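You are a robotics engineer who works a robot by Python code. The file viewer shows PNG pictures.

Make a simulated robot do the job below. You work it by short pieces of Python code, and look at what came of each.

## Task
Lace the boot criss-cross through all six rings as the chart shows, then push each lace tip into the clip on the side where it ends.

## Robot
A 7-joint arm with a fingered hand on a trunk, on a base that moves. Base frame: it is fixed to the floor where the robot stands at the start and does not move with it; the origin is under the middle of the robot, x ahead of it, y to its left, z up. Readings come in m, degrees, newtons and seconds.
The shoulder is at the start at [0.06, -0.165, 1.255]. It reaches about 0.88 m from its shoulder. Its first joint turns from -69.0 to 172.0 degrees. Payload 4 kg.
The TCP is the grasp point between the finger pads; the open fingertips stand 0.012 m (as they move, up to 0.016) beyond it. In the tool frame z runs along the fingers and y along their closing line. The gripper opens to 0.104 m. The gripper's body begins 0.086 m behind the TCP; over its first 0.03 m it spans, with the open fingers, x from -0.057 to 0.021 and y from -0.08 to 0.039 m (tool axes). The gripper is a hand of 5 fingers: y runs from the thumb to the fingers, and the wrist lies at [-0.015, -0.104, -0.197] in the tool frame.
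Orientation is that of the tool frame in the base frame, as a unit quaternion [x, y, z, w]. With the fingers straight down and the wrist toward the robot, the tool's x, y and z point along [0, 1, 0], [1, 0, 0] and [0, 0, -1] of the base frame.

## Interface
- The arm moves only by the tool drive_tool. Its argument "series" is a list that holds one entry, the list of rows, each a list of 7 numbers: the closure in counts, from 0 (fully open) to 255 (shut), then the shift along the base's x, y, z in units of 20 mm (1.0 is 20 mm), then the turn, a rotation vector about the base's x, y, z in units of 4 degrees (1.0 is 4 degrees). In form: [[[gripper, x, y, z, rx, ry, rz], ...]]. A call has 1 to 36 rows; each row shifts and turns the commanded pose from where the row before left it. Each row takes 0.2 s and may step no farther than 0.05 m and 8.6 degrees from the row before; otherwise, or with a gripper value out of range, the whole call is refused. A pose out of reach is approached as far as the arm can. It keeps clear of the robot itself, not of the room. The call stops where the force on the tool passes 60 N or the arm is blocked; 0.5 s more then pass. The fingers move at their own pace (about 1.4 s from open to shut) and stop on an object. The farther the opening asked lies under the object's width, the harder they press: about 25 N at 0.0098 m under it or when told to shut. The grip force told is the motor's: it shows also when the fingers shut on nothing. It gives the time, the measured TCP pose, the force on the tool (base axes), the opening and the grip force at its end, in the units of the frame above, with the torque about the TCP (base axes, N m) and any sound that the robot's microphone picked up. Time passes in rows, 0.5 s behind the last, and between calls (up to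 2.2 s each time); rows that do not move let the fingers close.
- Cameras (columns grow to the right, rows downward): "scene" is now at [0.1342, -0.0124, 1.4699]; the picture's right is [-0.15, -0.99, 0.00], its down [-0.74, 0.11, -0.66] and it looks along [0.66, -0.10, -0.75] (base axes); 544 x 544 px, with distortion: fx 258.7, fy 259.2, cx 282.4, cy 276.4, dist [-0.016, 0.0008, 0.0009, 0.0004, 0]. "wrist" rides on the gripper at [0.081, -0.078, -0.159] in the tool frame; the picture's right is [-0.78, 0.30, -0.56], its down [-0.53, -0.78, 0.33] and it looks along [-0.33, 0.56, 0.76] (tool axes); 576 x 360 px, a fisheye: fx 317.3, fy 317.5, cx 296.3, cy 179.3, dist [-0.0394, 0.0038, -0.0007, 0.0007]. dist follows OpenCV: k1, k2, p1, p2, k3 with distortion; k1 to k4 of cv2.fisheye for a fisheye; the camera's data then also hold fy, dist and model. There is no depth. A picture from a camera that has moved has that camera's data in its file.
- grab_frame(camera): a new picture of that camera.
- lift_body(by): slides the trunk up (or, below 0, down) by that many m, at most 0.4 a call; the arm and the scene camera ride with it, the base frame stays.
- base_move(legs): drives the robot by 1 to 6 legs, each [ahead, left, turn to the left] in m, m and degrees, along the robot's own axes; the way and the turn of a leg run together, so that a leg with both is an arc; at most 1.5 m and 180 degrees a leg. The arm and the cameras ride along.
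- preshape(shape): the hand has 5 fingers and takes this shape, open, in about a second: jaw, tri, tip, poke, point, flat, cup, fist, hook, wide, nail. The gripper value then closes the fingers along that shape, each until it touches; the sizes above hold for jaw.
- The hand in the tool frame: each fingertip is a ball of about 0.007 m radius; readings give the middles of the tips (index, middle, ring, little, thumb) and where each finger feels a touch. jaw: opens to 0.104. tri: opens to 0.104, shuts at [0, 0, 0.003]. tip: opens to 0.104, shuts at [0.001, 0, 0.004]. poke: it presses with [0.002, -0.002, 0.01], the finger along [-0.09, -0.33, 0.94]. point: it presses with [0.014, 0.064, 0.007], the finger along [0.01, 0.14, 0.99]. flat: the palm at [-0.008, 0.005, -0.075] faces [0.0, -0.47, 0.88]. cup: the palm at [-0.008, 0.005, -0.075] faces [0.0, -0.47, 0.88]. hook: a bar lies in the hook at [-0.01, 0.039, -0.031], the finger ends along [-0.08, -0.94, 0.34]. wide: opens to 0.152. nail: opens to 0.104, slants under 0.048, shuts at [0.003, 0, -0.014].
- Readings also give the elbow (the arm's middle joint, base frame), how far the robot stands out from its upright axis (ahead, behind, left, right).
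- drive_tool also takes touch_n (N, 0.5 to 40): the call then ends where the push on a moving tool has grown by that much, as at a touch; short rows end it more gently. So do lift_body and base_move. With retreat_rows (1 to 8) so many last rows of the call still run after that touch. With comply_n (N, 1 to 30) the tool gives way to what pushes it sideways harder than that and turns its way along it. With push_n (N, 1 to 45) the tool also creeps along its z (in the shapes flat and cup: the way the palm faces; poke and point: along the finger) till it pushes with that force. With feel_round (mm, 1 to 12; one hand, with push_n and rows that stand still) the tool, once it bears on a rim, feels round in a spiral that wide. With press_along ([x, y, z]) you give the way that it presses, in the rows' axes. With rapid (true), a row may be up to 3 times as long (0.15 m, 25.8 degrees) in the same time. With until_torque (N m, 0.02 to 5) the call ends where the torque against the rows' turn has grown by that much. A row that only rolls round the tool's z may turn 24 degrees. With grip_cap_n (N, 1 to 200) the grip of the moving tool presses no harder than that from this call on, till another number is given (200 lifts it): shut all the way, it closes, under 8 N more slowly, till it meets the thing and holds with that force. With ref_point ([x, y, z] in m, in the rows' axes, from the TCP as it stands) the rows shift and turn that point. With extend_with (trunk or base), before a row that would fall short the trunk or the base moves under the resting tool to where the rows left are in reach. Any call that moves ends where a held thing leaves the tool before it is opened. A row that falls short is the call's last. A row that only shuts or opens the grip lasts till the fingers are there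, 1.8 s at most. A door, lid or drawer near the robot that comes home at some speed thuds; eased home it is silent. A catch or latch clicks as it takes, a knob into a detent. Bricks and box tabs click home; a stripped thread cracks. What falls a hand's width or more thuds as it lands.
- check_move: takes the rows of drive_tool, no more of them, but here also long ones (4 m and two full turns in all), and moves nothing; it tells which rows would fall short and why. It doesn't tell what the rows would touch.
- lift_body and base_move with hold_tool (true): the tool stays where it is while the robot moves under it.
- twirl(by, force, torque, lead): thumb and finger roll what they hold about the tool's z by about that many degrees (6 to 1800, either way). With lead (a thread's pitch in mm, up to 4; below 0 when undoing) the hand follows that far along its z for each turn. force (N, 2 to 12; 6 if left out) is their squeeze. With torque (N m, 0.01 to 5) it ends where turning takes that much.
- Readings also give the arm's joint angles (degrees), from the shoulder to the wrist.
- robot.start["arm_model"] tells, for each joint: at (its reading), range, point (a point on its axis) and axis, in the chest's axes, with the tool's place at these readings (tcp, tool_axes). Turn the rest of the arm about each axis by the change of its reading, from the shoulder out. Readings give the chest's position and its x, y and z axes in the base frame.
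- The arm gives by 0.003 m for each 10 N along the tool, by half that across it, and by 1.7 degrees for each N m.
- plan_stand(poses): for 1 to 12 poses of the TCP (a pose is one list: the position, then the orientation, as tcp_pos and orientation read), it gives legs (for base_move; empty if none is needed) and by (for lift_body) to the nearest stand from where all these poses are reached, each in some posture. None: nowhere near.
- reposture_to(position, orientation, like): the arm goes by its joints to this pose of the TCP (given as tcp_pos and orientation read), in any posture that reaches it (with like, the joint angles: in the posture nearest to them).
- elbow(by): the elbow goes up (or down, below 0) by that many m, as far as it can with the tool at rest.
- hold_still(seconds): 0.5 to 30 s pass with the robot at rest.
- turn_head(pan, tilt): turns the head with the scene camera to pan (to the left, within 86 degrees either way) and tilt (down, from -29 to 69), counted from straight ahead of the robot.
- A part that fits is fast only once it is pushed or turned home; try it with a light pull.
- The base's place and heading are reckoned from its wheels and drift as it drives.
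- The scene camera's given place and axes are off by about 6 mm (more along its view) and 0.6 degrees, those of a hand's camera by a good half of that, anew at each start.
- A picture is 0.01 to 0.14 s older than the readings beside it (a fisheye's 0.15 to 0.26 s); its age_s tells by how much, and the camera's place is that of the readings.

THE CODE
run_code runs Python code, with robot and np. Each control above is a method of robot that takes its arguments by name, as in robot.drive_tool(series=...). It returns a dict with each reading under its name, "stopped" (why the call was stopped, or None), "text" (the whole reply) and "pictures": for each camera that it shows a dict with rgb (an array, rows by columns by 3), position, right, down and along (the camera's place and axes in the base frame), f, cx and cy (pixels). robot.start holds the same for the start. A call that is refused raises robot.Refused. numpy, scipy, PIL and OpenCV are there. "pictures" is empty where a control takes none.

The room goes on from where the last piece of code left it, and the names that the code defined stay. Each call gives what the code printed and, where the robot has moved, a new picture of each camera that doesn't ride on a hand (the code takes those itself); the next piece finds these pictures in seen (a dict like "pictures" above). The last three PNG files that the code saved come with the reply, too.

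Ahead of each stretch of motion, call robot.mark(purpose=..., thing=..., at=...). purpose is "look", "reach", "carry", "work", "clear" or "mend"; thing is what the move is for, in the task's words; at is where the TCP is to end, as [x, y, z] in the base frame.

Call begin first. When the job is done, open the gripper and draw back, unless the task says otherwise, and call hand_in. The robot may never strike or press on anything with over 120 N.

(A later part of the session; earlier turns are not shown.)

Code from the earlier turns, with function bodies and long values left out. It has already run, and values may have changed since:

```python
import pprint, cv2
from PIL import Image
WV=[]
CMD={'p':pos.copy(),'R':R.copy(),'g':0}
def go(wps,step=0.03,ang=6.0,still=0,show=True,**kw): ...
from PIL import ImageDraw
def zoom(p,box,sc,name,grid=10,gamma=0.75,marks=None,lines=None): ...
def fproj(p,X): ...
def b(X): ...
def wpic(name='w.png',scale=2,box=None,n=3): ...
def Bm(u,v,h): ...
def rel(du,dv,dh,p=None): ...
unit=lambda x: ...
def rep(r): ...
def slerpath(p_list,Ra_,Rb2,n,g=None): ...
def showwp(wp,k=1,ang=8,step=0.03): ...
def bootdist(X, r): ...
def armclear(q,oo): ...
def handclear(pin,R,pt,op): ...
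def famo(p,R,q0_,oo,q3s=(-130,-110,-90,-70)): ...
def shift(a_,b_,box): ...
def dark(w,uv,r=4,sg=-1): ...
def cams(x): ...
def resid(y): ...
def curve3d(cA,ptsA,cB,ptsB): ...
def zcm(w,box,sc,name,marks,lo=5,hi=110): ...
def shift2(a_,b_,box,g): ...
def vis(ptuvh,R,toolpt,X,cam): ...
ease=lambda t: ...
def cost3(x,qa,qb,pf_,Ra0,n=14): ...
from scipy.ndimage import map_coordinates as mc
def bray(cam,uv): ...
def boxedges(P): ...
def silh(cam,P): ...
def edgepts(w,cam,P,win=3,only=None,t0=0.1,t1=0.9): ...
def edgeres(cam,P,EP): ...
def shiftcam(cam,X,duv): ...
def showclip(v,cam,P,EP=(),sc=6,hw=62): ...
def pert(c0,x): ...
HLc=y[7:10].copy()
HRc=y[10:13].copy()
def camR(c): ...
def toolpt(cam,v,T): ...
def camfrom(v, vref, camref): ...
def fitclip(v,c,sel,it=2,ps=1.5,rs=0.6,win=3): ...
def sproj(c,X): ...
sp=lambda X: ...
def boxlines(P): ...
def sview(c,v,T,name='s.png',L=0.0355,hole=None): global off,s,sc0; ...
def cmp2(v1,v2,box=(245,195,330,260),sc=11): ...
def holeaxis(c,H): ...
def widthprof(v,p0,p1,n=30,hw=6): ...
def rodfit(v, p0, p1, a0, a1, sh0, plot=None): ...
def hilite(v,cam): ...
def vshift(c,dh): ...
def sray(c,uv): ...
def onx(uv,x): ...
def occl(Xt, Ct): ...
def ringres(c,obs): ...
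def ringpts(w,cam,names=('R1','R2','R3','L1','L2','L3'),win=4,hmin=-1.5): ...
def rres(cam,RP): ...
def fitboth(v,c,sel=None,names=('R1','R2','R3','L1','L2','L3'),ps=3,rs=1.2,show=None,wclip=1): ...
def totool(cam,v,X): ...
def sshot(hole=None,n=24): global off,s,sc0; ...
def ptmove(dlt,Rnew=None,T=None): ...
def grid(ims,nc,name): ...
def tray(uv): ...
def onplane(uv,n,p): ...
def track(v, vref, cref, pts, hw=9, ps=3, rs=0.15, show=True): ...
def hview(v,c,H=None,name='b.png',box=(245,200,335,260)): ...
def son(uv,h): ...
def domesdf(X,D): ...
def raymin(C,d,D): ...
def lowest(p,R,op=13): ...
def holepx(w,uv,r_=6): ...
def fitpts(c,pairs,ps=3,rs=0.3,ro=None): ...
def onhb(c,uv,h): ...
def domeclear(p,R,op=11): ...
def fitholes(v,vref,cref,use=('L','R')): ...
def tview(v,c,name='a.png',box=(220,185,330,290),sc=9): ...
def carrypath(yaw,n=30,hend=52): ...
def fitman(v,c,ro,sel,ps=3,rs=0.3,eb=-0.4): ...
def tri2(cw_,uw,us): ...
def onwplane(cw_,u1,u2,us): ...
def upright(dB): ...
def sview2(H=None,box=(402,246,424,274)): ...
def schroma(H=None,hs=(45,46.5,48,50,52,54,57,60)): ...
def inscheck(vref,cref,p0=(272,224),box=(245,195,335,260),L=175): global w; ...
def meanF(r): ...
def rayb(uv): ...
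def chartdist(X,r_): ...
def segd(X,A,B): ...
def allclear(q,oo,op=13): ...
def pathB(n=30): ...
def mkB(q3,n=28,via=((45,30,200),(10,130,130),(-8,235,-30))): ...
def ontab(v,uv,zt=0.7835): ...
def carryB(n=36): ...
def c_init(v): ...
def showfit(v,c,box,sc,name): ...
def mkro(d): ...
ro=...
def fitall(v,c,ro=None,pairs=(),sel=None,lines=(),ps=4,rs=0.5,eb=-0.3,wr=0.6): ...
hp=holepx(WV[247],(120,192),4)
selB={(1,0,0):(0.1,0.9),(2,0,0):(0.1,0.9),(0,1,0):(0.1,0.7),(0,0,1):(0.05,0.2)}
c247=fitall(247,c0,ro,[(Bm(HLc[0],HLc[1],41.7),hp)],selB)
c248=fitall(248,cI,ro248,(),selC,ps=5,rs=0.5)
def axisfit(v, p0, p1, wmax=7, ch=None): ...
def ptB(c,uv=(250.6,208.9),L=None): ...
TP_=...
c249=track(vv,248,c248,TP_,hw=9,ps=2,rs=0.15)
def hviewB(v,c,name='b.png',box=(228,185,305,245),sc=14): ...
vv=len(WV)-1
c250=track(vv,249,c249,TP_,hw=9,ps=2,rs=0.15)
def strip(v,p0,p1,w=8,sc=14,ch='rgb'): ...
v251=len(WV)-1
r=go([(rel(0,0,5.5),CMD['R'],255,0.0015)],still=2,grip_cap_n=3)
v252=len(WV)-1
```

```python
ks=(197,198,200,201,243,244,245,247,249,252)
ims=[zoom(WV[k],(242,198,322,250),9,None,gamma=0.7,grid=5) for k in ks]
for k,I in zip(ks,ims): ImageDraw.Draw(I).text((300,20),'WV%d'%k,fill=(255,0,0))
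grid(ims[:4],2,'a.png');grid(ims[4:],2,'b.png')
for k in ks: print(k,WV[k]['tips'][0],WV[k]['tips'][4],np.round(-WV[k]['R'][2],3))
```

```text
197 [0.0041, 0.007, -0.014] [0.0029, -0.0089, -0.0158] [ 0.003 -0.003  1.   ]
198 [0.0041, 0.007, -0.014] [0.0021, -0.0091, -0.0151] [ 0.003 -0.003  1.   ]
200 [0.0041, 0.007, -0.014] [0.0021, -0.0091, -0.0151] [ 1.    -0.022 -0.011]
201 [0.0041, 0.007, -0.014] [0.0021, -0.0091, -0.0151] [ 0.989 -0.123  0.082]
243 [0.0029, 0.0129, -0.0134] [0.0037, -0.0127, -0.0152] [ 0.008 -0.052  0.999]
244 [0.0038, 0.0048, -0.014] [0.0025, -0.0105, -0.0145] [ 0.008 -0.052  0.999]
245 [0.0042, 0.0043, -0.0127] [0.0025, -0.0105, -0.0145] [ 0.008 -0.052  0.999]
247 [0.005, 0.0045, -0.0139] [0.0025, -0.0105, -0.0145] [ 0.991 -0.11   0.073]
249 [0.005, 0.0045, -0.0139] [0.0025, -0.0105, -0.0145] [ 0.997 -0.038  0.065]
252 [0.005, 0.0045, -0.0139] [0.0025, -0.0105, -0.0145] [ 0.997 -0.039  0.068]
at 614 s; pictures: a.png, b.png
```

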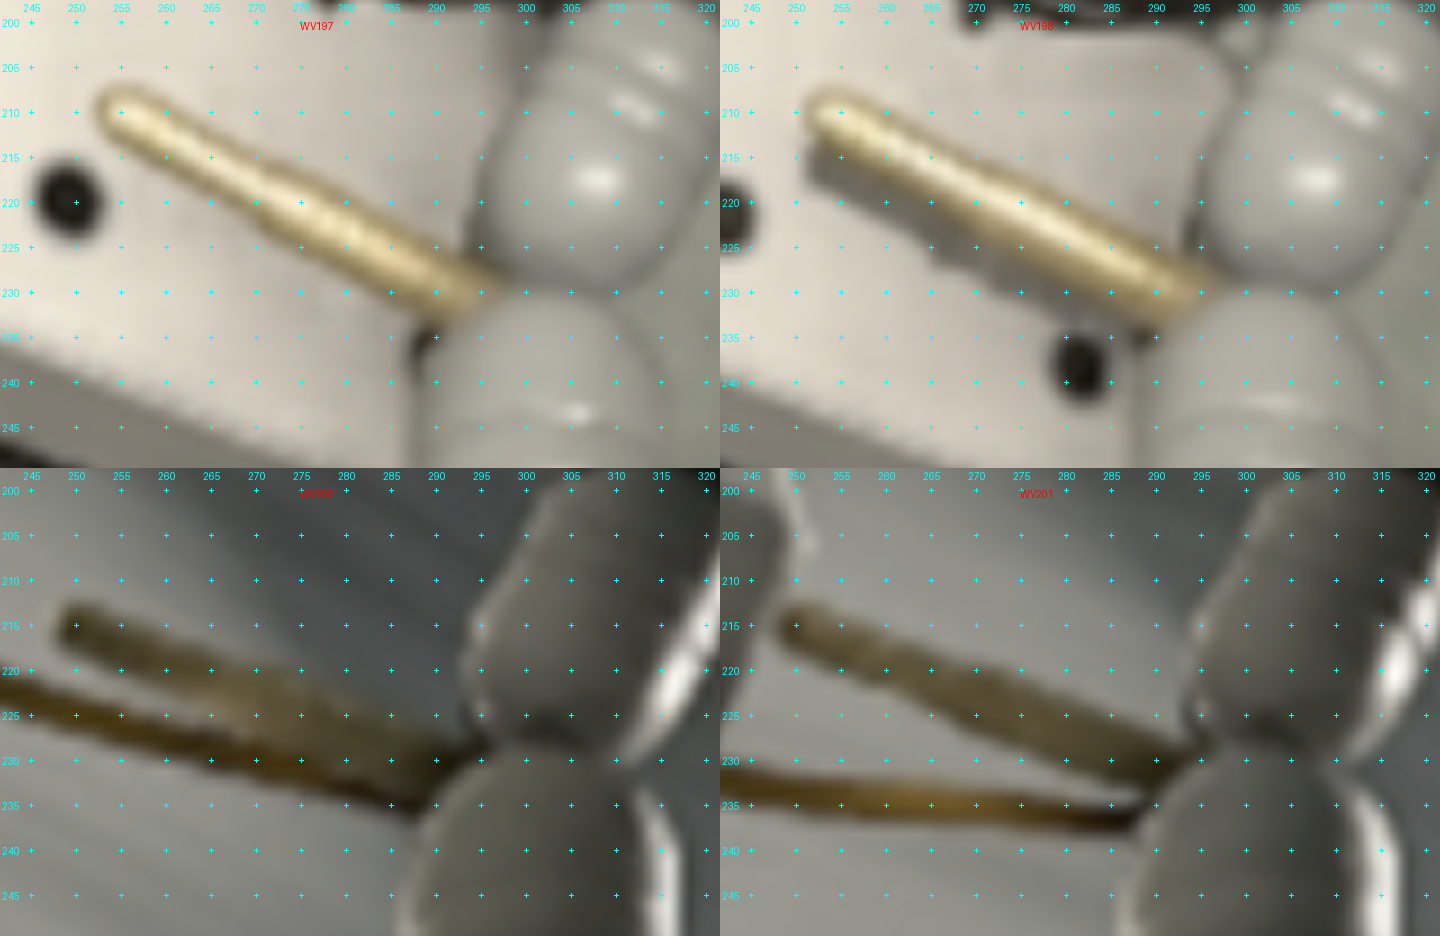

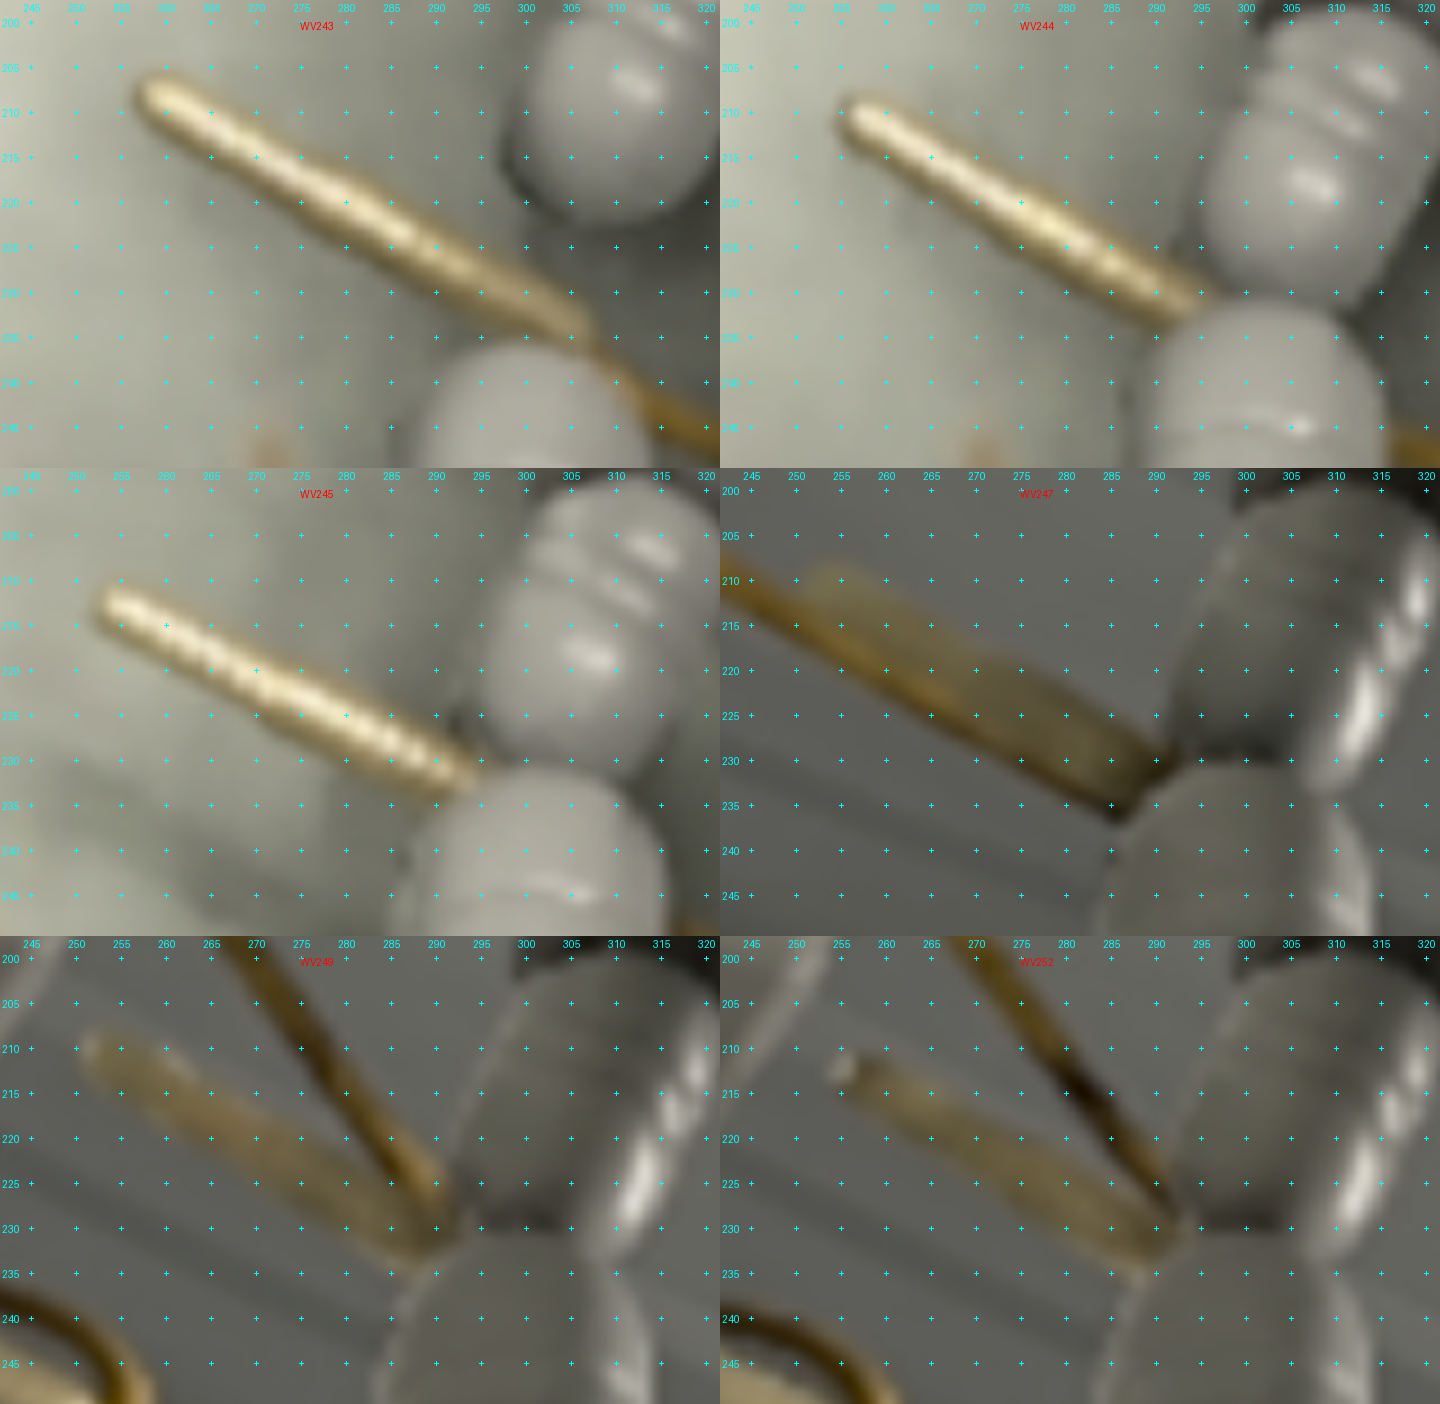

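```python
TP2=[(30,20,7),(0,20,7),(-30,20,7),(62,-24,41),(62,-24,21),(98,24.5,21),(98,24.5,40),(70.5,-13.6,63),(-4,20,0),(-34,20,0),(26,20,0)]
c252=track(252,249,c249,TP2,hw=9,ps=2,rs=0.1)
c251=track(251,252,c252,TP2,hw=8,ps=2,rs=0.1)
for k,c_ in ((248,c248),(249,c249),(250,c250),(251,c251),(252,c252)):
    C=b(c_['position']);print(k,np.round(C,2),'horiz dist',round(np.linalg.norm(C[:2]-HLc[:2]),2),'meas',np.round(b(WV[k]['tcp']),1))
for k in (251,252):
    b0,b1=axisfit(k,(262,216),(280,226.3),wmax=6);print(b0,b1)
apx=(254.3,211.8)
print(np.round(ptB(c252,apx,176.6),2),np.round(ptB(c251,(254.5,211.9),176.6),2))
grid([hviewB(251,c251,None,sc=12),hviewB(252,c252,None,sc=12)],1,'b.png')
```

```text
track dx [ 0.46 -0.22 -0.29] rot [-0.06 -0.02  0.05] res [0.2 0.6 1.  0.2 0.  0.2 0.2 0.3 1.  1.7 0.3] [1 1 1 1 1 1 1 1 0 1 1]
track dx [ 0.51  0.24 -0.33] rot [ 0.05 -0.1  -0.03] res [1.  0.2 0.  0.2 0.2 0.1 1.  0.2 4.5 6.8 0.5] [0 1 1 1 1 1 1 1 0 0 0]
248 [-77.58 104.08   8.94] horiz dist 173.53 meas [70.1 11.5 83.5]
249 [-75.62 102.48   6.79] horiz dist 171.03 meas [72.4  9.9 79. ]
250 [-74.75 103.    -1.78] horiz dist 170.55 meas [72.4 11.9 70.1]
251 [-74.81 102.85  -1.46] horiz dist 170.53 meas [72.4 11.9 70.1]
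252 [-75.44 102.51   4.54] horiz dist 170.88 meas [72.5 10.  76.2]
width [6.9 6.6 6.5 6.7 6.4 7.  7.2] slope 30.3
[262.0022 215.9962] [279.2669 226.094 ]
width [6.5 6.5 6.5 6.6 6.4 7.1 7.6] slope 31.0
[262.0799 215.8604] [279.2247 226.1678]
[70.81 13.17 47.19] [71.29 13.43 41.49]
at 614 s; pictures: b.png
```

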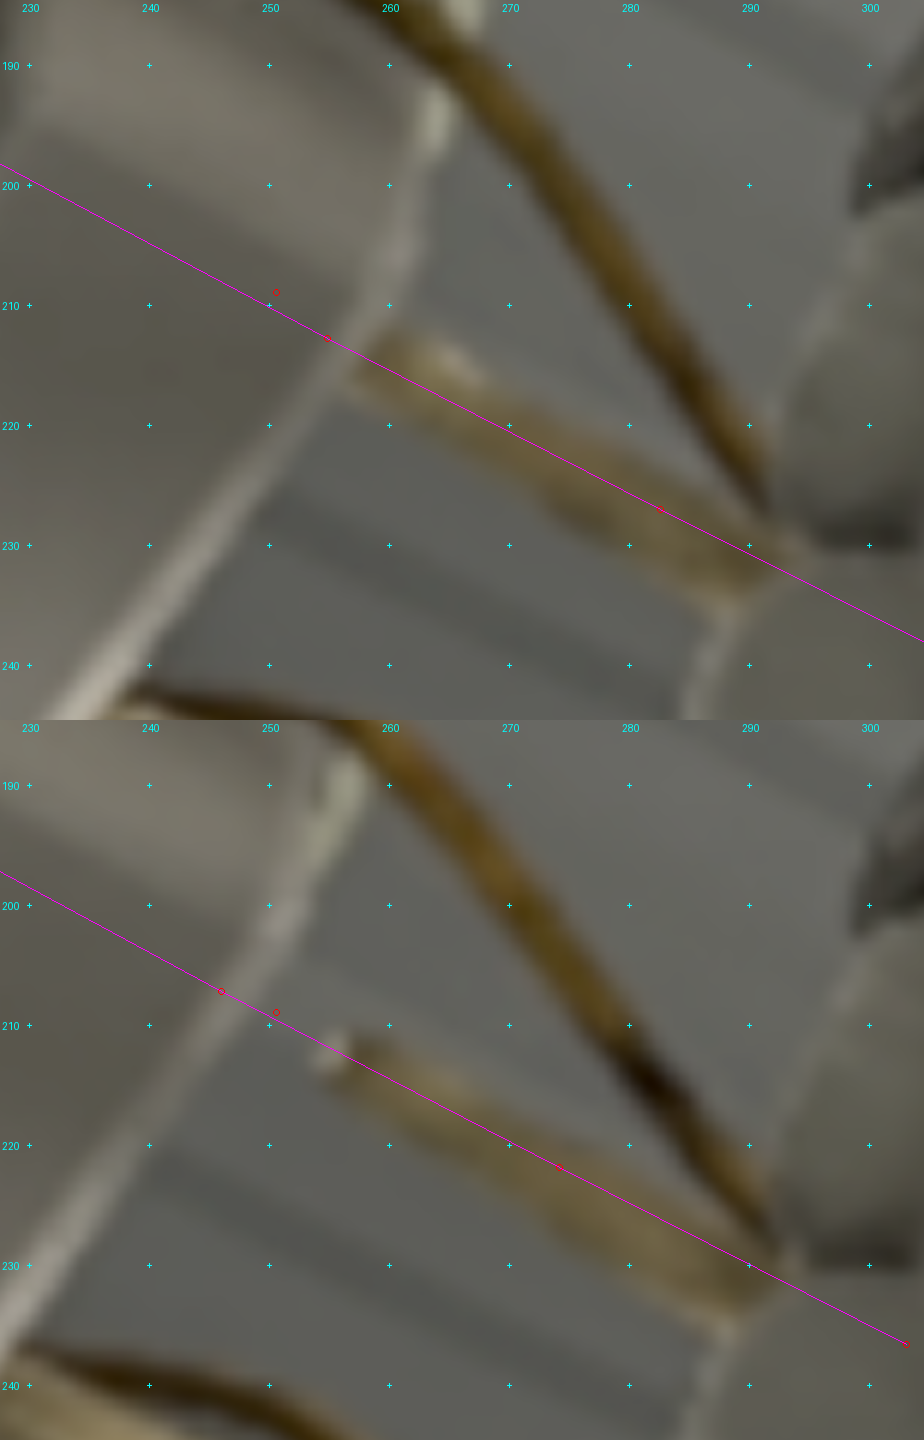

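```python
robot.mark(purpose="work",thing="left lace tip into its clip",at=[float(x) for x in rel(-2,0.8,-12)])
r=go([(rel(-2.0,0.85,-1.0),CMD['R'],255,0.0012),(rel(-2.0,0.85,-3.8),CMD['R'],255,0.0014)],still=2,grip_cap_n=3);rep(r)
w=wpic(None,n=40);vv=len(WV)-1
c253=track(vv,252,c252,TP2,hw=9,ps=2,rs=0.1);c253b=track(vv,251,c251,TP2,hw=8,ps=2,rs=0.1)
for c_ in (c253,c253b):
    C=b(c_['position']);print(np.round(C,2),'horiz dist',round(np.linalg.norm(C[:2]-HLc[:2]),2),np.round(ptB(c_,(254.4,211.7),176.6),2))
hviewB(vv,c253)
```

```text
t 615.1 stop None p [0.7953, -0.027, 1.0603] F [0.7, 0.2, 0.4] w 0.0 g 3.7 q [42.9, 63.3, -96.3, 120.7, -45.3, -90.0, 31.0] elb [0.5304, -0.2276, 1.241]
  err mm [-0.3  2.8  4.4] deg [-0.52  0.41  0.02]
    mean force: [-0.24, -0.02, -0.08]
    moment: [0.02, 0.0, 0.03]
    width: 0.0
    grasp_force: 3.7
    fingertips: [[0.005, 0.0045, -0.0139], [-0.0083, -0.0037, -0.0537], [-0.0251, -0.0064, -0.0611], [-0.0356, -0.0073, -0.0663], [0.0025, -0.0105, -0.0145]]
    touch: [[0.0022, -0.0007, -0.0092], -, -, -, [0.0012, -0.0049, -0.0092]]
WV 253 given-cmd [0.8 2.1 4.8]
track dx [ 0.27 -0.21  0.71] rot [-0.01 -0.01  0.03] res [0.2 0.2 0.1 0.3 0.3 0.2 0.  0.2 2.  3.8 0.4] [1 1 1 1 1 1 1 1 1 0 1]
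track dx [-0.64 -0.11  0.88] rot [-0.01  0.04 -0.06] res [0.1 0.6 0.4 0.1 0.3 0.1 0.2 0.1 1.8 6.8 0.3] [1 1 1 1 1 1 1 1 1 0 1]
[-77.22 103.06   1.4 ] horiz dist 172.69 [69.1  13.88 44.12]
[-77.36 103.75   1.22] horiz dist 173.17 [68.73 14.22 43.98]
at 615 s; pictures: scene, b.png
```

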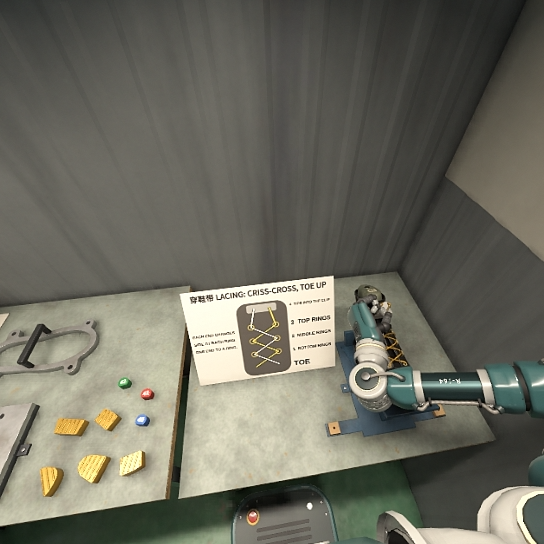

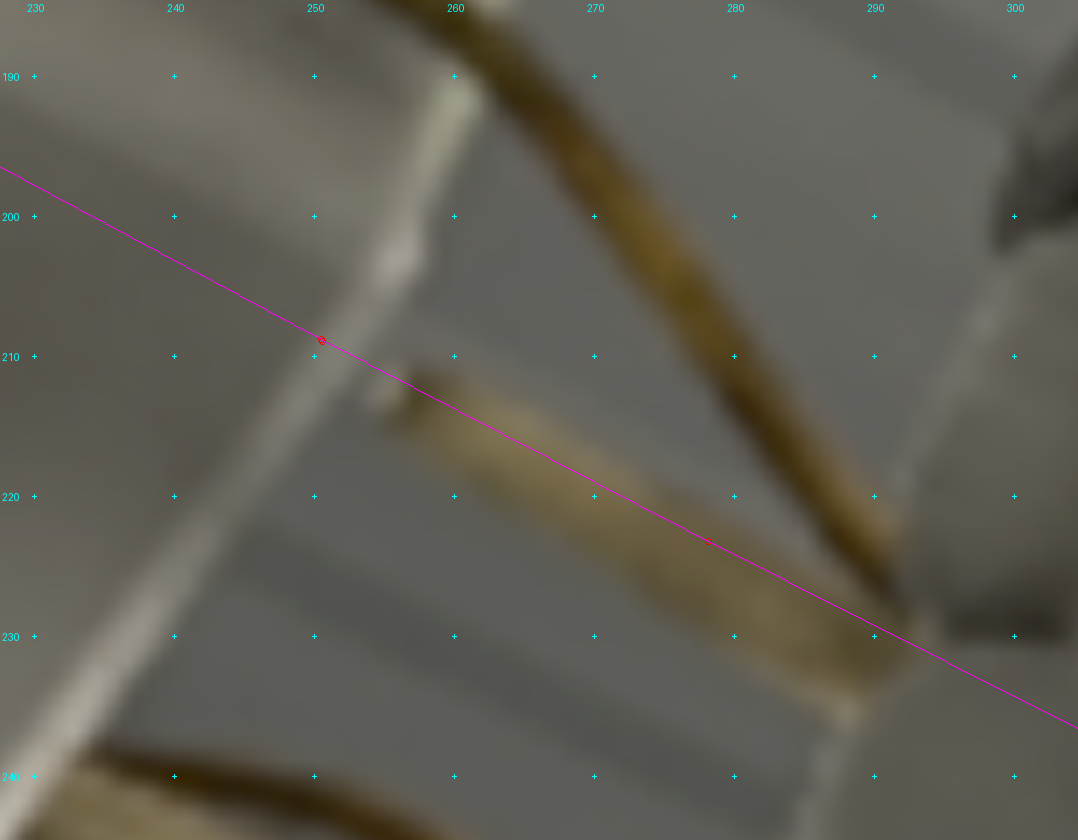

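```python
r=go([(rel(0.2,0.05,-4.4),CMD['R'],255,0.0009)],still=3,grip_cap_n=3);rep(r)
w=wpic(None,n=40);vv=len(WV)-1
c254=track(vv,251,c251,TP2,hw=9,ps=2,rs=0.1)
C=b(c254['position']);print(np.round(C,2),'horiz dist',round(np.linalg.norm(C[:2]-HLc[:2]),2),np.round(ptB(c254,(254.4,211.7),176.6),2))
grid([strip(k,(250.6,209.3),(293,234),ch=c_) for k in (251,253,vv) for c_ in ('b','y')],2,'a.png')
hviewB(vv,c254)
```

```text
t 616.8 stop None p [0.7961, -0.0272, 1.056] F [-0.7, -0.4, 2.0] w 0.0 g 3.5 q [42.5, 62.9, -96.3, 119.8, -45.7, -89.9, 31.5] elb [0.5298, -0.2291, 1.2389]
  err mm [0.3 2.5 4.5] deg [-0.52  0.41  0.02]
    mean force: [-0.28, 0.0, 1.66]
    moment: [0.02, 0.0, 0.0]
    width: 0.0
    grasp_force: 3.5
    fingertips: [[0.005, 0.0045, -0.0139], [-0.0083, -0.0037, -0.0537], [-0.0251, -0.0064, -0.0611], [-0.0356, -0.0073, -0.0663], [0.0025, -0.0105, -0.0145]]
    touch: [[0.0026, -0.0014, -0.0092], -, -, -, [0.0012, -0.0052, -0.0078]]
WV 254 given-cmd [-0.1  1.   3.8]
track dx [-0.56 -0.34  0.37] rot [-0.    0.02  0.  ] res [0.3 0.1 0.1 0.3 0.1 0.8 0.3 0.  1.3 1.1 0.1] [1 1 1 1 1 1 1 1 0 0 1]
[-77.2  103.4   -3.73] horiz dist 172.85 [68.99 14.04 39.07]
at 617 s; pictures: scene, a.png, b.png
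```

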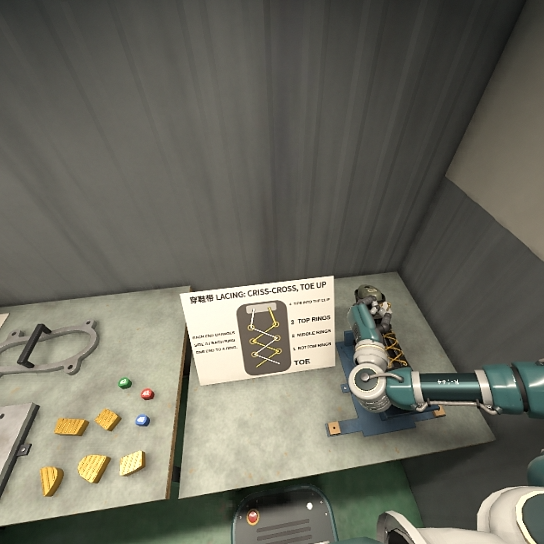

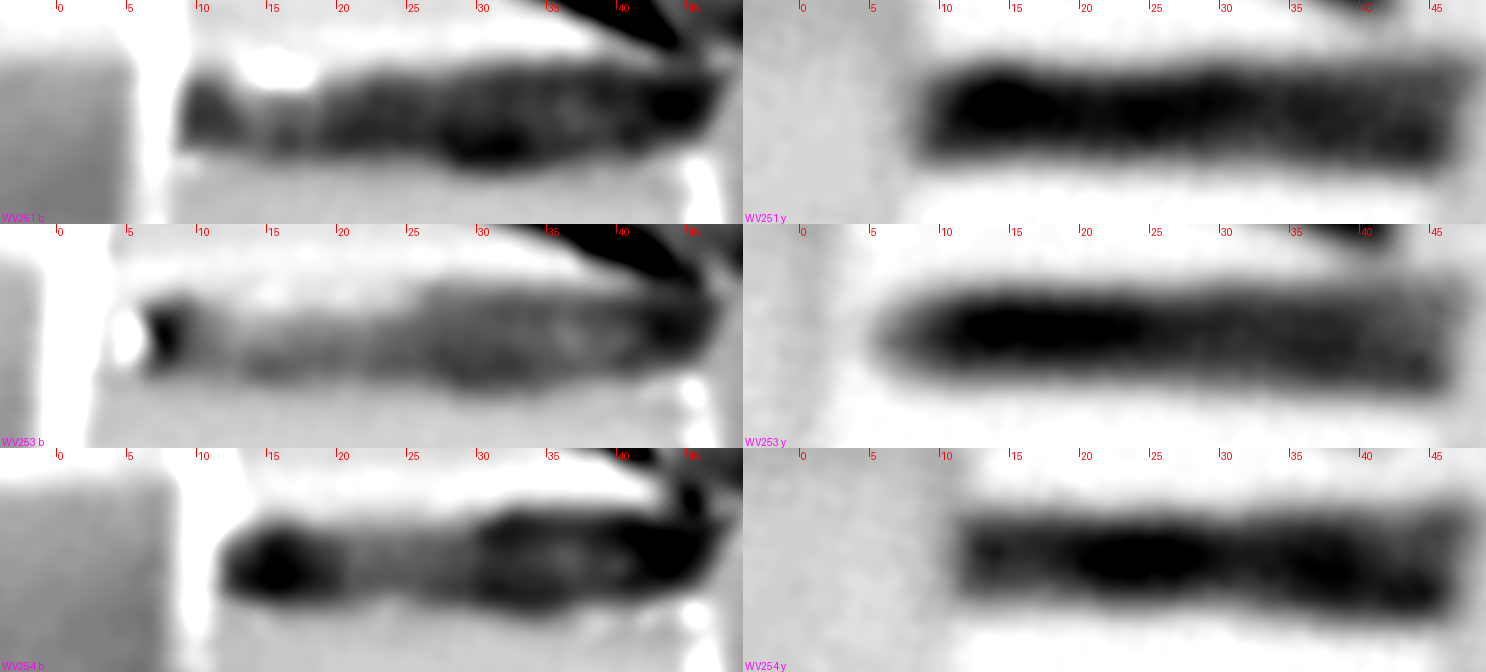

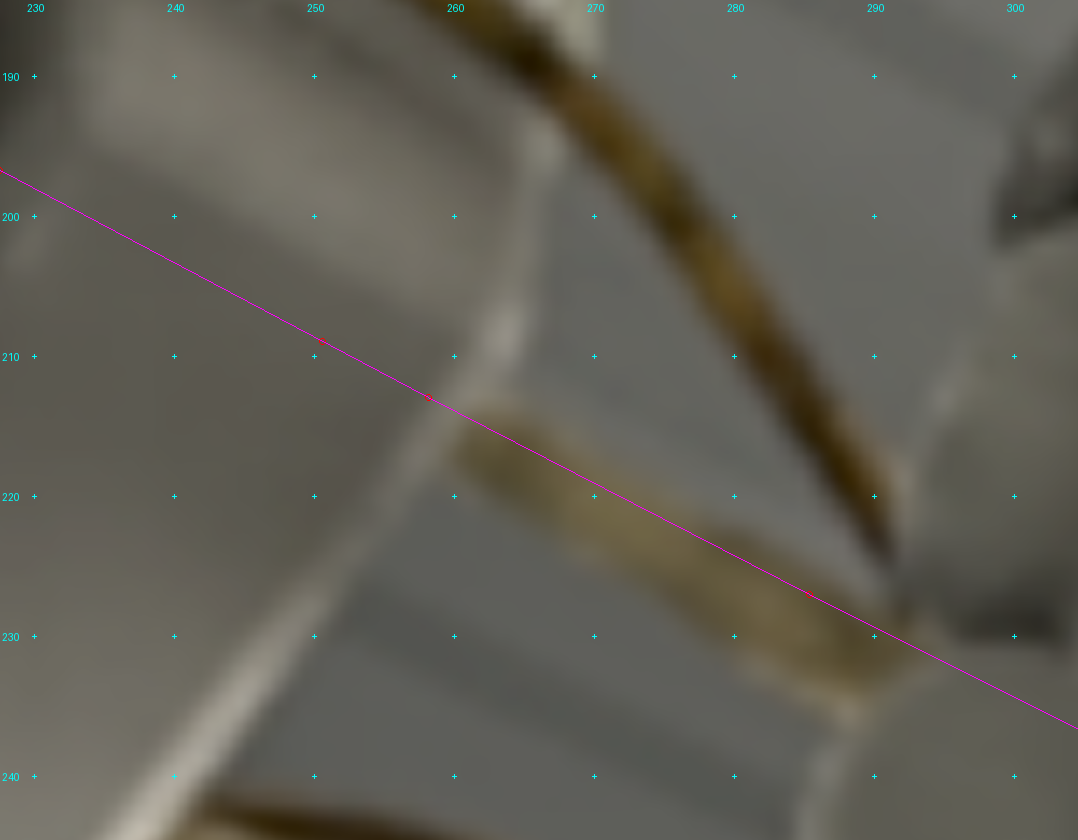

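```python
w=wpic(None,n=90);v255=len(WV)-1
robot.mark(purpose="mend",thing="left lace tip: re-aim at the clip hole",at=[float(x) for x in rel(0,0,5)])
r=go([(rel(0,0,5.0),CMD['R'],255,0.0015)],still=2,grip_cap_n=3);rep(r)
w=wpic(None,n=90);v256=len(WV)-1
grid([strip(k,(250.6,209.3),(293,234),ch=c_) for k in (252,v255,v256) for c_ in ('b','y')],2,'b.png')
grid([zoom(WV[k],(240,190,320,255),9,None,gamma=0.7) for k in (251,252,v255,v256)],2,'a.png')
```

```text
WV 255 given-cmd [-0.1  1.   3.8]
t 618.1 stop None p [0.7957, -0.0275, 1.0605] F [0.0, 0.1, 0.5] w 0.0 g 3.0 q [42.8, 63.3, -96.0, 120.8, -45.4, -89.9, 30.9] elb [0.5297, -0.2349, 1.2401]
  err mm [-0.1  2.2  4. ] deg [-0.52  0.41  0.02]
    mean force: [-0.19, -0.07, 0.23]
    moment: [0.0, 0.02, -0.01]
    width: 0.0
    grasp_force: 3.0
    fingertips: [[0.005, 0.0045, -0.0139], [-0.0083, -0.0037, -0.0537], [-0.0251, -0.0064, -0.0611], [-0.0356, -0.0073, -0.0663], [0.0025, -0.0105, -0.0145]]
    touch: [[0.0027, -0.0011, -0.0088], -, -, -, [0.0017, -0.0053, -0.0085]]
WV 256 given-cmd [-1.   2.1  5. ]
at 618 s; pictures: scene, b.png, a.png
```

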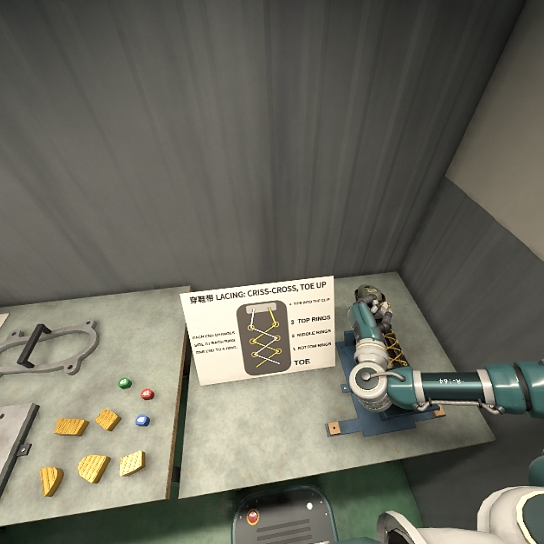

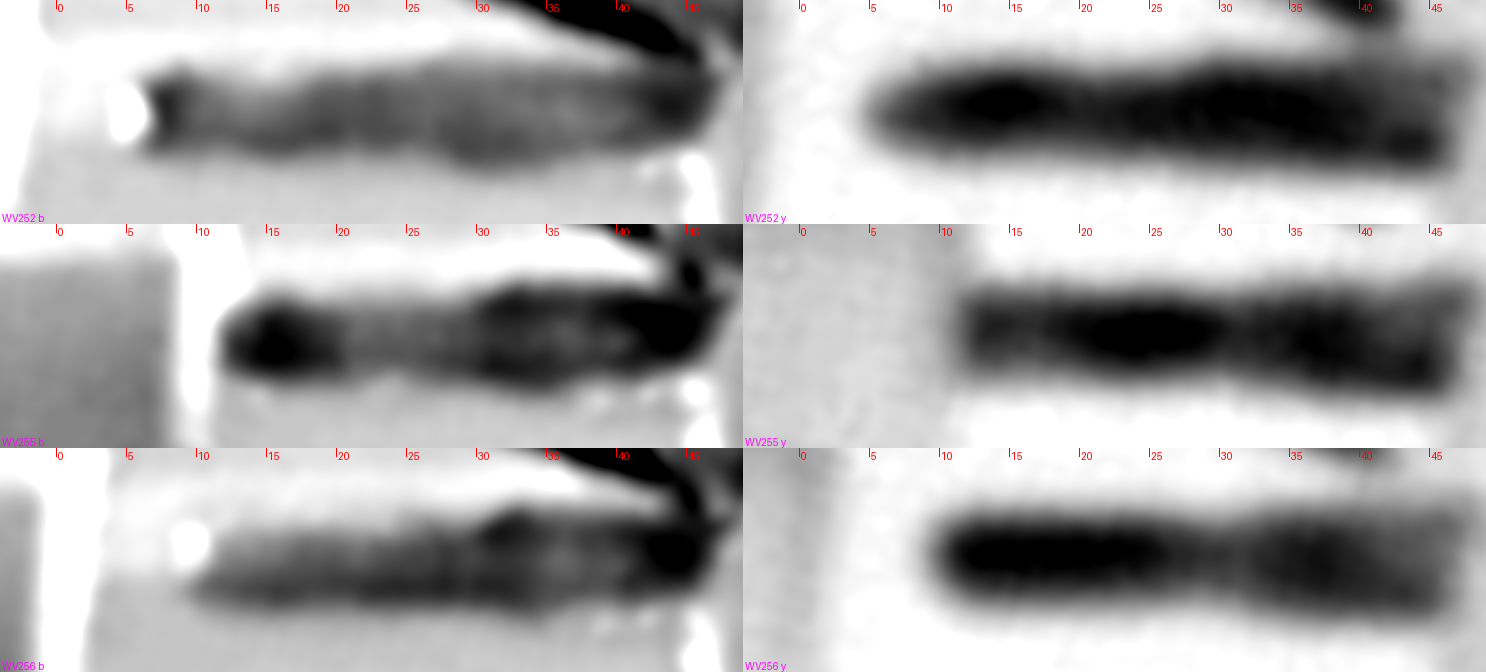

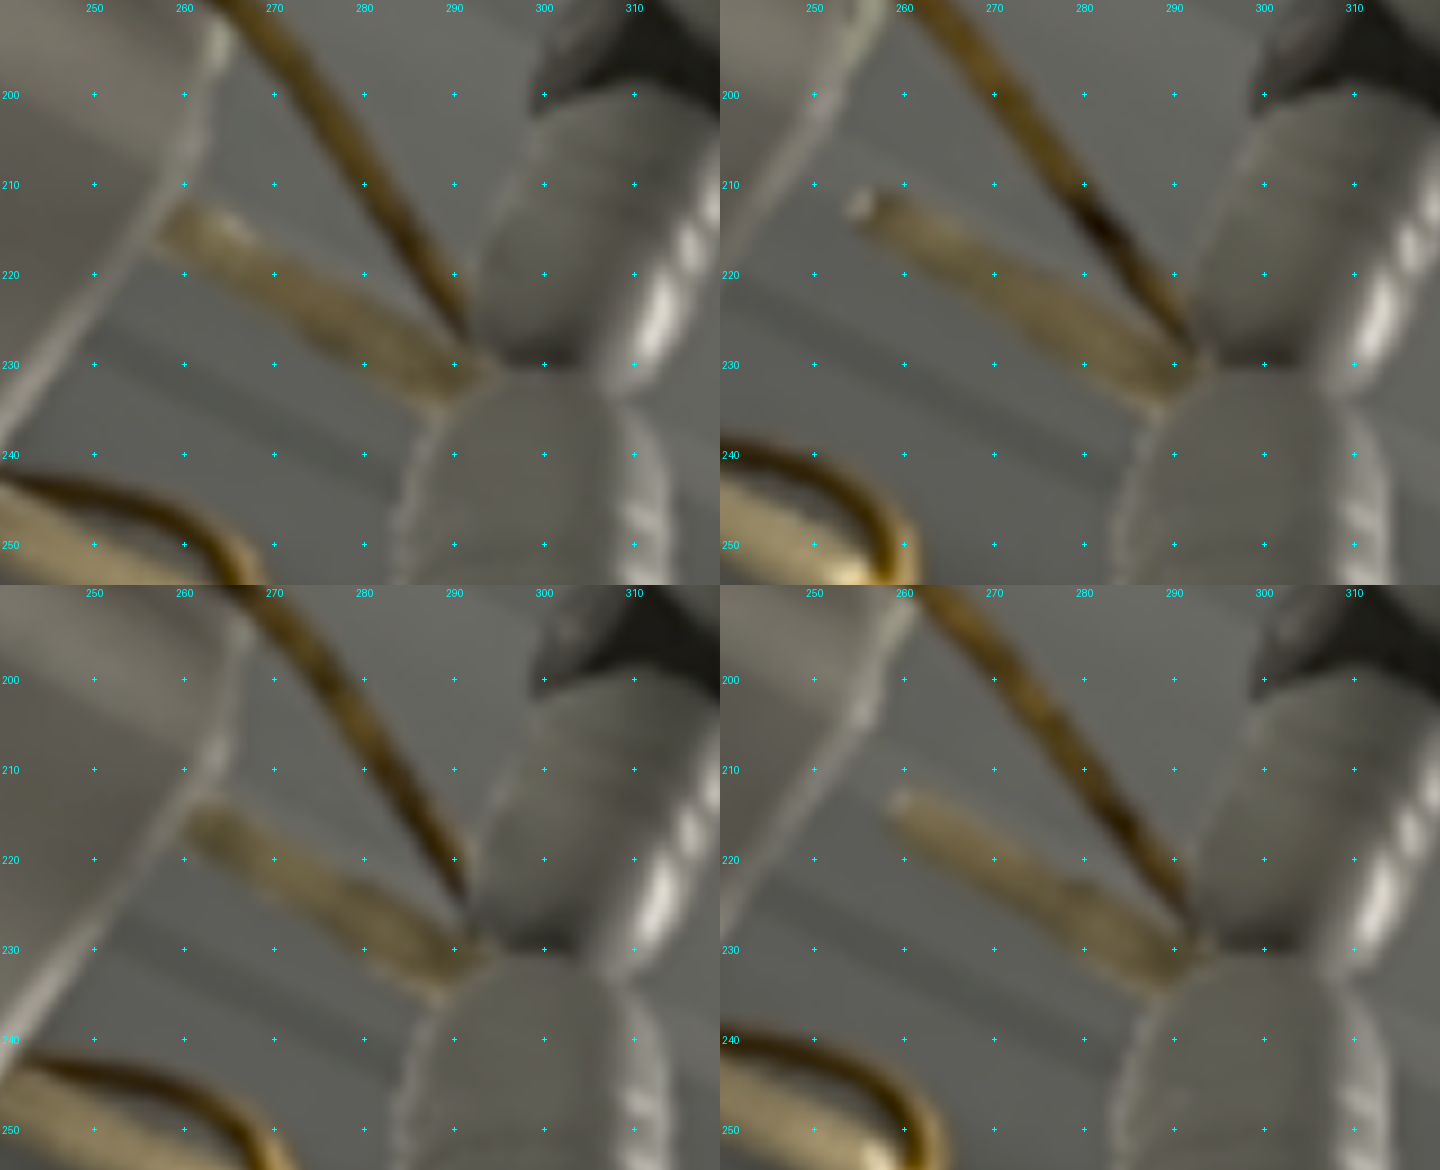

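```python
def prof(v,p0=(250.6,209.3),p1=(293,234),c0_=0,hw=1.5,a=(-8,46)):
    im=WV[v]['rgb'].astype(float);p0=np.array(p0,float);t=unit(np.array(p1)-p0);n=np.array([-t[1],t[0]])
    A=np.arange(a[0],a[1],0.1);C=np.arange(-hw,hw+.01,0.5)+c0_;P=p0+A[None,:,None]*t+C[:,None,None]*n
    out=np.stack([mc(im[...,k],[P[...,1],P[...,0]],order=3) for k in range(3)],-1).mean(0);return A,out
def plotp(items,name,xr=(-4,20)):
    W_,H_=1400,260;I=Image.new('RGB',(W_,H_*len(items)),'white');d=ImageDraw.Draw(I)
    for j,(v_,c0_) in enumerate(items):
        A,o_=prof(v_,c0_=c0_,hw=1.0);m=(A>=xr[0])&(A<=xr[1]);X=(A[m]-xr[0])/(xr[1]-xr[0])*W_
        Y=(o_[m,0]+o_[m,1])/2-o_[m,2];G=o_[m].mean(1)
        for a in range(xr[0],xr[1]): x_=(a-xr[0])/(xr[1]-xr[0])*W_;d.line([(x_,j*H_),(x_,(j+1)*H_)],fill=(225,225,225));d.text((x_+2,j*H_+2),str(a),fill=(0,0,0))
        d.line(list(zip(X,(j+1)*H_-10-Y*5)),fill=(220,150,0),width=2);d.line(list(zip(X,(j+1)*H_-10-(G-35)*3.2)),fill=(0,0,0),width=2);d.text((5,j*H_+20),'WV%d'%v_,fill=(255,0,0))
    I.save(name)
plotp([(249,0),(252,0.3),(251,0.3),(256,-0.4),(255,-0.2)],'b.png')
def shift(v1,v2,uv,hw=7):
    g0=WV[v1]['rgb'].astype(np.float32).mean(2);g1=WV[v2]['rgb'].astype(np.float32).mean(2);T=cv2.getRectSubPix(g0,(2*hw+1,2*hw+1),uv);best=np.array(uv,float)
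    for st,n in ((0.25,6),(0.04,6)):
        m=max((np.corrcoef(T.ravel(),cv2.getRectSubPix(g1,(2*hw+1,2*hw+1),(float(best[0]+i*st),float(best[1]+j*st))).ravel())[0,1],i,j) for i in range(-n,n+1) for j in range(-n,n+1));best=best+np.array(m[1:])*st
    return np.round(best-uv,2)
for v1,v2 in ((252,251),(256,255),(249,252),(249,256)): print(v1,v2,'index',shift(v1,v2,(312.,225.)),'thumb',shift(v1,v2,(310.,247.)),'gap',shift(v1,v2,(301.,230.),5))
# left hole against tip A in the high view
a0,a1=axisfit(247,(121,228),(136,235.3),wmax=5);print(a0,a1)
cA=fitall(247,c247,ro,(),selB,lines=[(Bm(HRc[0],HRc[1],45),Bm(HRc[0],HRc[1],62),a0),(Bm(HRc[0],HRc[1],45),Bm(HRc[0],HRc[1],62),a1)])
print('hole resid',hp-fproj(cA,Bm(HLc[0],HLc[1],41.7))[0])
```

```text
252 251 index [ 0.   -0.08] thumb [0.13 0.17] gap [ 0.04 -0.04]
256 255 index [ 0.   -0.12] thumb [0.04 0.21] gap [-0.08  0.  ]
249 252 index [-0.04  0.04] thumb [0.   0.12] gap [0.   0.04]
249 256 index [ 0.   -0.13] thumb [0.04 0.17] gap [ 0.04 -0.04]
width [7.5 7.4 6.5 6.6 6.6 6.5] slope 27.8
[121.5221 226.9272] [135.678 234.403]
dx [-0.37  0.59  0.28] rot [0.22 0.09 0.11] eb -0.27 cam [-78.7 137.   71.7]
 ring [ 0.1 -0.4  0.   1.1  0.5 -0.8 -0.7 -0.7 -1.2 -1.1 -0.5 -0.2 -0.3 -0.6  0.7  0.3  0.2  1.2  0.6 -0.6 -1.2 -0.6 -0.3 -0.5  0.1]
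 lines [0.11 0.84]
 edges {(1, 0, 0): (-0.87, 18), (0, 0, 1): (-0.11, 3), (0, 1, 0): (-0.09, 9), (2, 0, 0): (-0.42, 6)}
hole resid [0.9682 1.3848]
at 618 s; pictures: b.png
```

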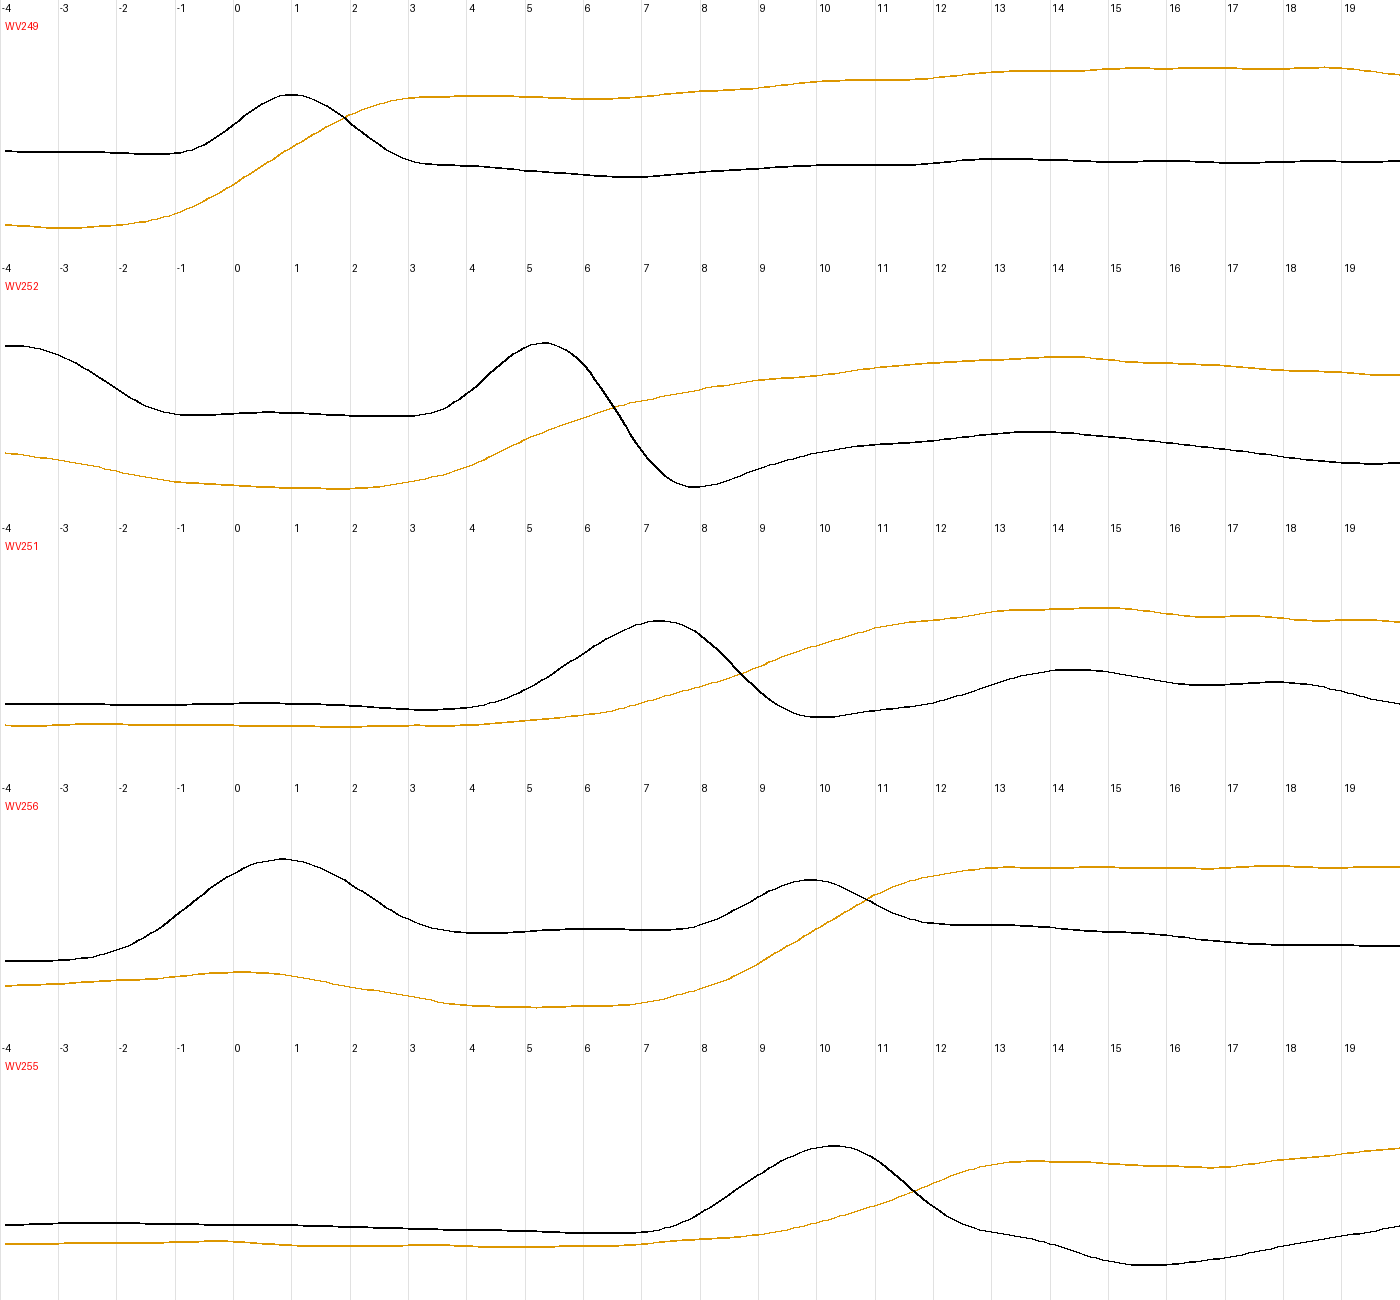

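```python
c256=track(256,253,c253,TP2,hw=9,ps=2,rs=0.1);c255=track(255,251,c251,TP2,hw=9,ps=2,rs=0.1)
apx=np.array([250.6,209.3])+9.1*np.array([0.864,0.503])-0.35*np.array([-0.503,0.864]);print(apx)
for k in (255,256): print(axisfit(k,(264,216.8),(280,226.3),wmax=6))
vd=np.array([0.855,-0.519,0]);cd=np.array([0.519,0.855,0])
def aim(c,uv):
    C=b(c['position']);hd=np.linalg.norm(C[:2]-HLc[:2]);P_=ptB(c,uv,177.0);print('horiz dist',round(hd,2),'cross',round((P_-HLc)@cd,2),'h',round(P_[2],2),np.round(P_,2));return hd,(P_-HLc)@cd,P_[2]
aim(c255,apx);hd,cr,hh=aim(c256,apx)
d=vd*(hd-169.35-0.3)+cd*(-0.1-cr-0.3);print(d)
robot.mark(purpose="work",thing="left lace tip into its clip",at=[float(x) for x in rel(d[0],d[1],-11)])
r=go([(rel(d[0],d[1],-0.6),CMD['R'],255,0.0012),(rel(d[0],d[1],-2.8),CMD['R'],255,0.0012)],still=2,grip_cap_n=3);rep(r)
w=wpic(None,n=40);vv=len(WV)-1
c257=track(vv,256,c256,TP2,hw=9,ps=2,rs=0.1);aim(c257,apx)
c257b=track(vv,251,c251,TP2,hw=9,ps=2,rs=0.1);aim(c257b,apx)
hviewB(vv,c257)
```

```text
track dx [-0.17  0.07 -0.48] rot [-0.02 -0.02  0.01] res [0.1 0.  0.  0.  0.2 0.2 0.4 0.2 0.2 0.2 0.1] [1 1 1 1 1 1 1 1 1 1 1]
track dx [-0.57 -0.34  0.37] rot [-0.    0.02  0.  ] res [0.3 0.1 0.1 0.3 0.1 0.8 0.3 0.1 1.3 1.  0.1] [1 1 1 1 1 1 1 1 0 0 1]
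[258.6384 213.5749]
width [6.8 6.6 6.4 6.5 6.4 6.3 7.1] slope 31.4
(array([263.9956, 216.8075]), array([279.3609, 226.1859]))
width [6.6 6.6 6.4 6.4 6.3 6.5 7.3] slope 31.1
(array([263.9794, 216.8346]), array([279.3851, 226.1452]))
horiz dist 172.85 cross -0.18 h 41.66 [68.85 14.32 41.66]
horiz dist 172.71 cross -0.13 h 46.82 [69.   14.28 46.82]
[ 2.4811 -1.8173  0.    ]
t 619.6 stop None p [0.7998, -0.0304, 1.0567] F [-0.5, 0.7, -0.1] w 0.0 g 2.3 q [42.7, 63.2, -95.9, 119.8, -45.4, -89.3, 31.5] elb [0.5285, -0.2289, 1.243]
  err mm [1.2 0.6 3. ] deg [-0.66  0.29  0.09]
    mean force: [-0.3, 0.09, 0.27]
    moment: [0.0, 0.02, 0.02]
    width: 0.0
    grasp_force: 2.3
    fingertips: [[0.005, 0.0045, -0.0139], [-0.0083, -0.0037, -0.0537], [-0.0251, -0.0064, -0.0611], [-0.0356, -0.0073, -0.0663], [0.0025, -0.0105, -0.0145]]
    touch: [[0.0033, -0.0011, -0.009], -, -, -, [0.0014, -0.0048, -0.0099]]
WV 257 given-cmd [0.1 0.9 4.6]
track dx [ 0.81 -1.2  -0.05] rot [0.06 0.05 0.02] res [0.3 0.5 0.1 0.1 0.2 0.8 0.9 0.1 1.8 2.2 0.3] [1 1 1 1 1 1 1 1 1 0 1]
horiz dist 168.18 cross -1.07 h 43.94 [72.33 11.17 43.94]
track dx [-0.27 -0.95  0.26] rot [ 0.06  0.14 -0.06] res [0.2 0.  0.2 0.2 0.1 0.4 0.5 0.2 0.2 0.4 0.3] [1 1 1 1 1 1 1 1 1 1 1]
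horiz dist 169.08 cross -0.87 h 43.73 [71.7  11.78 43.73]
at 620 s; pictures: scene, b.png
```

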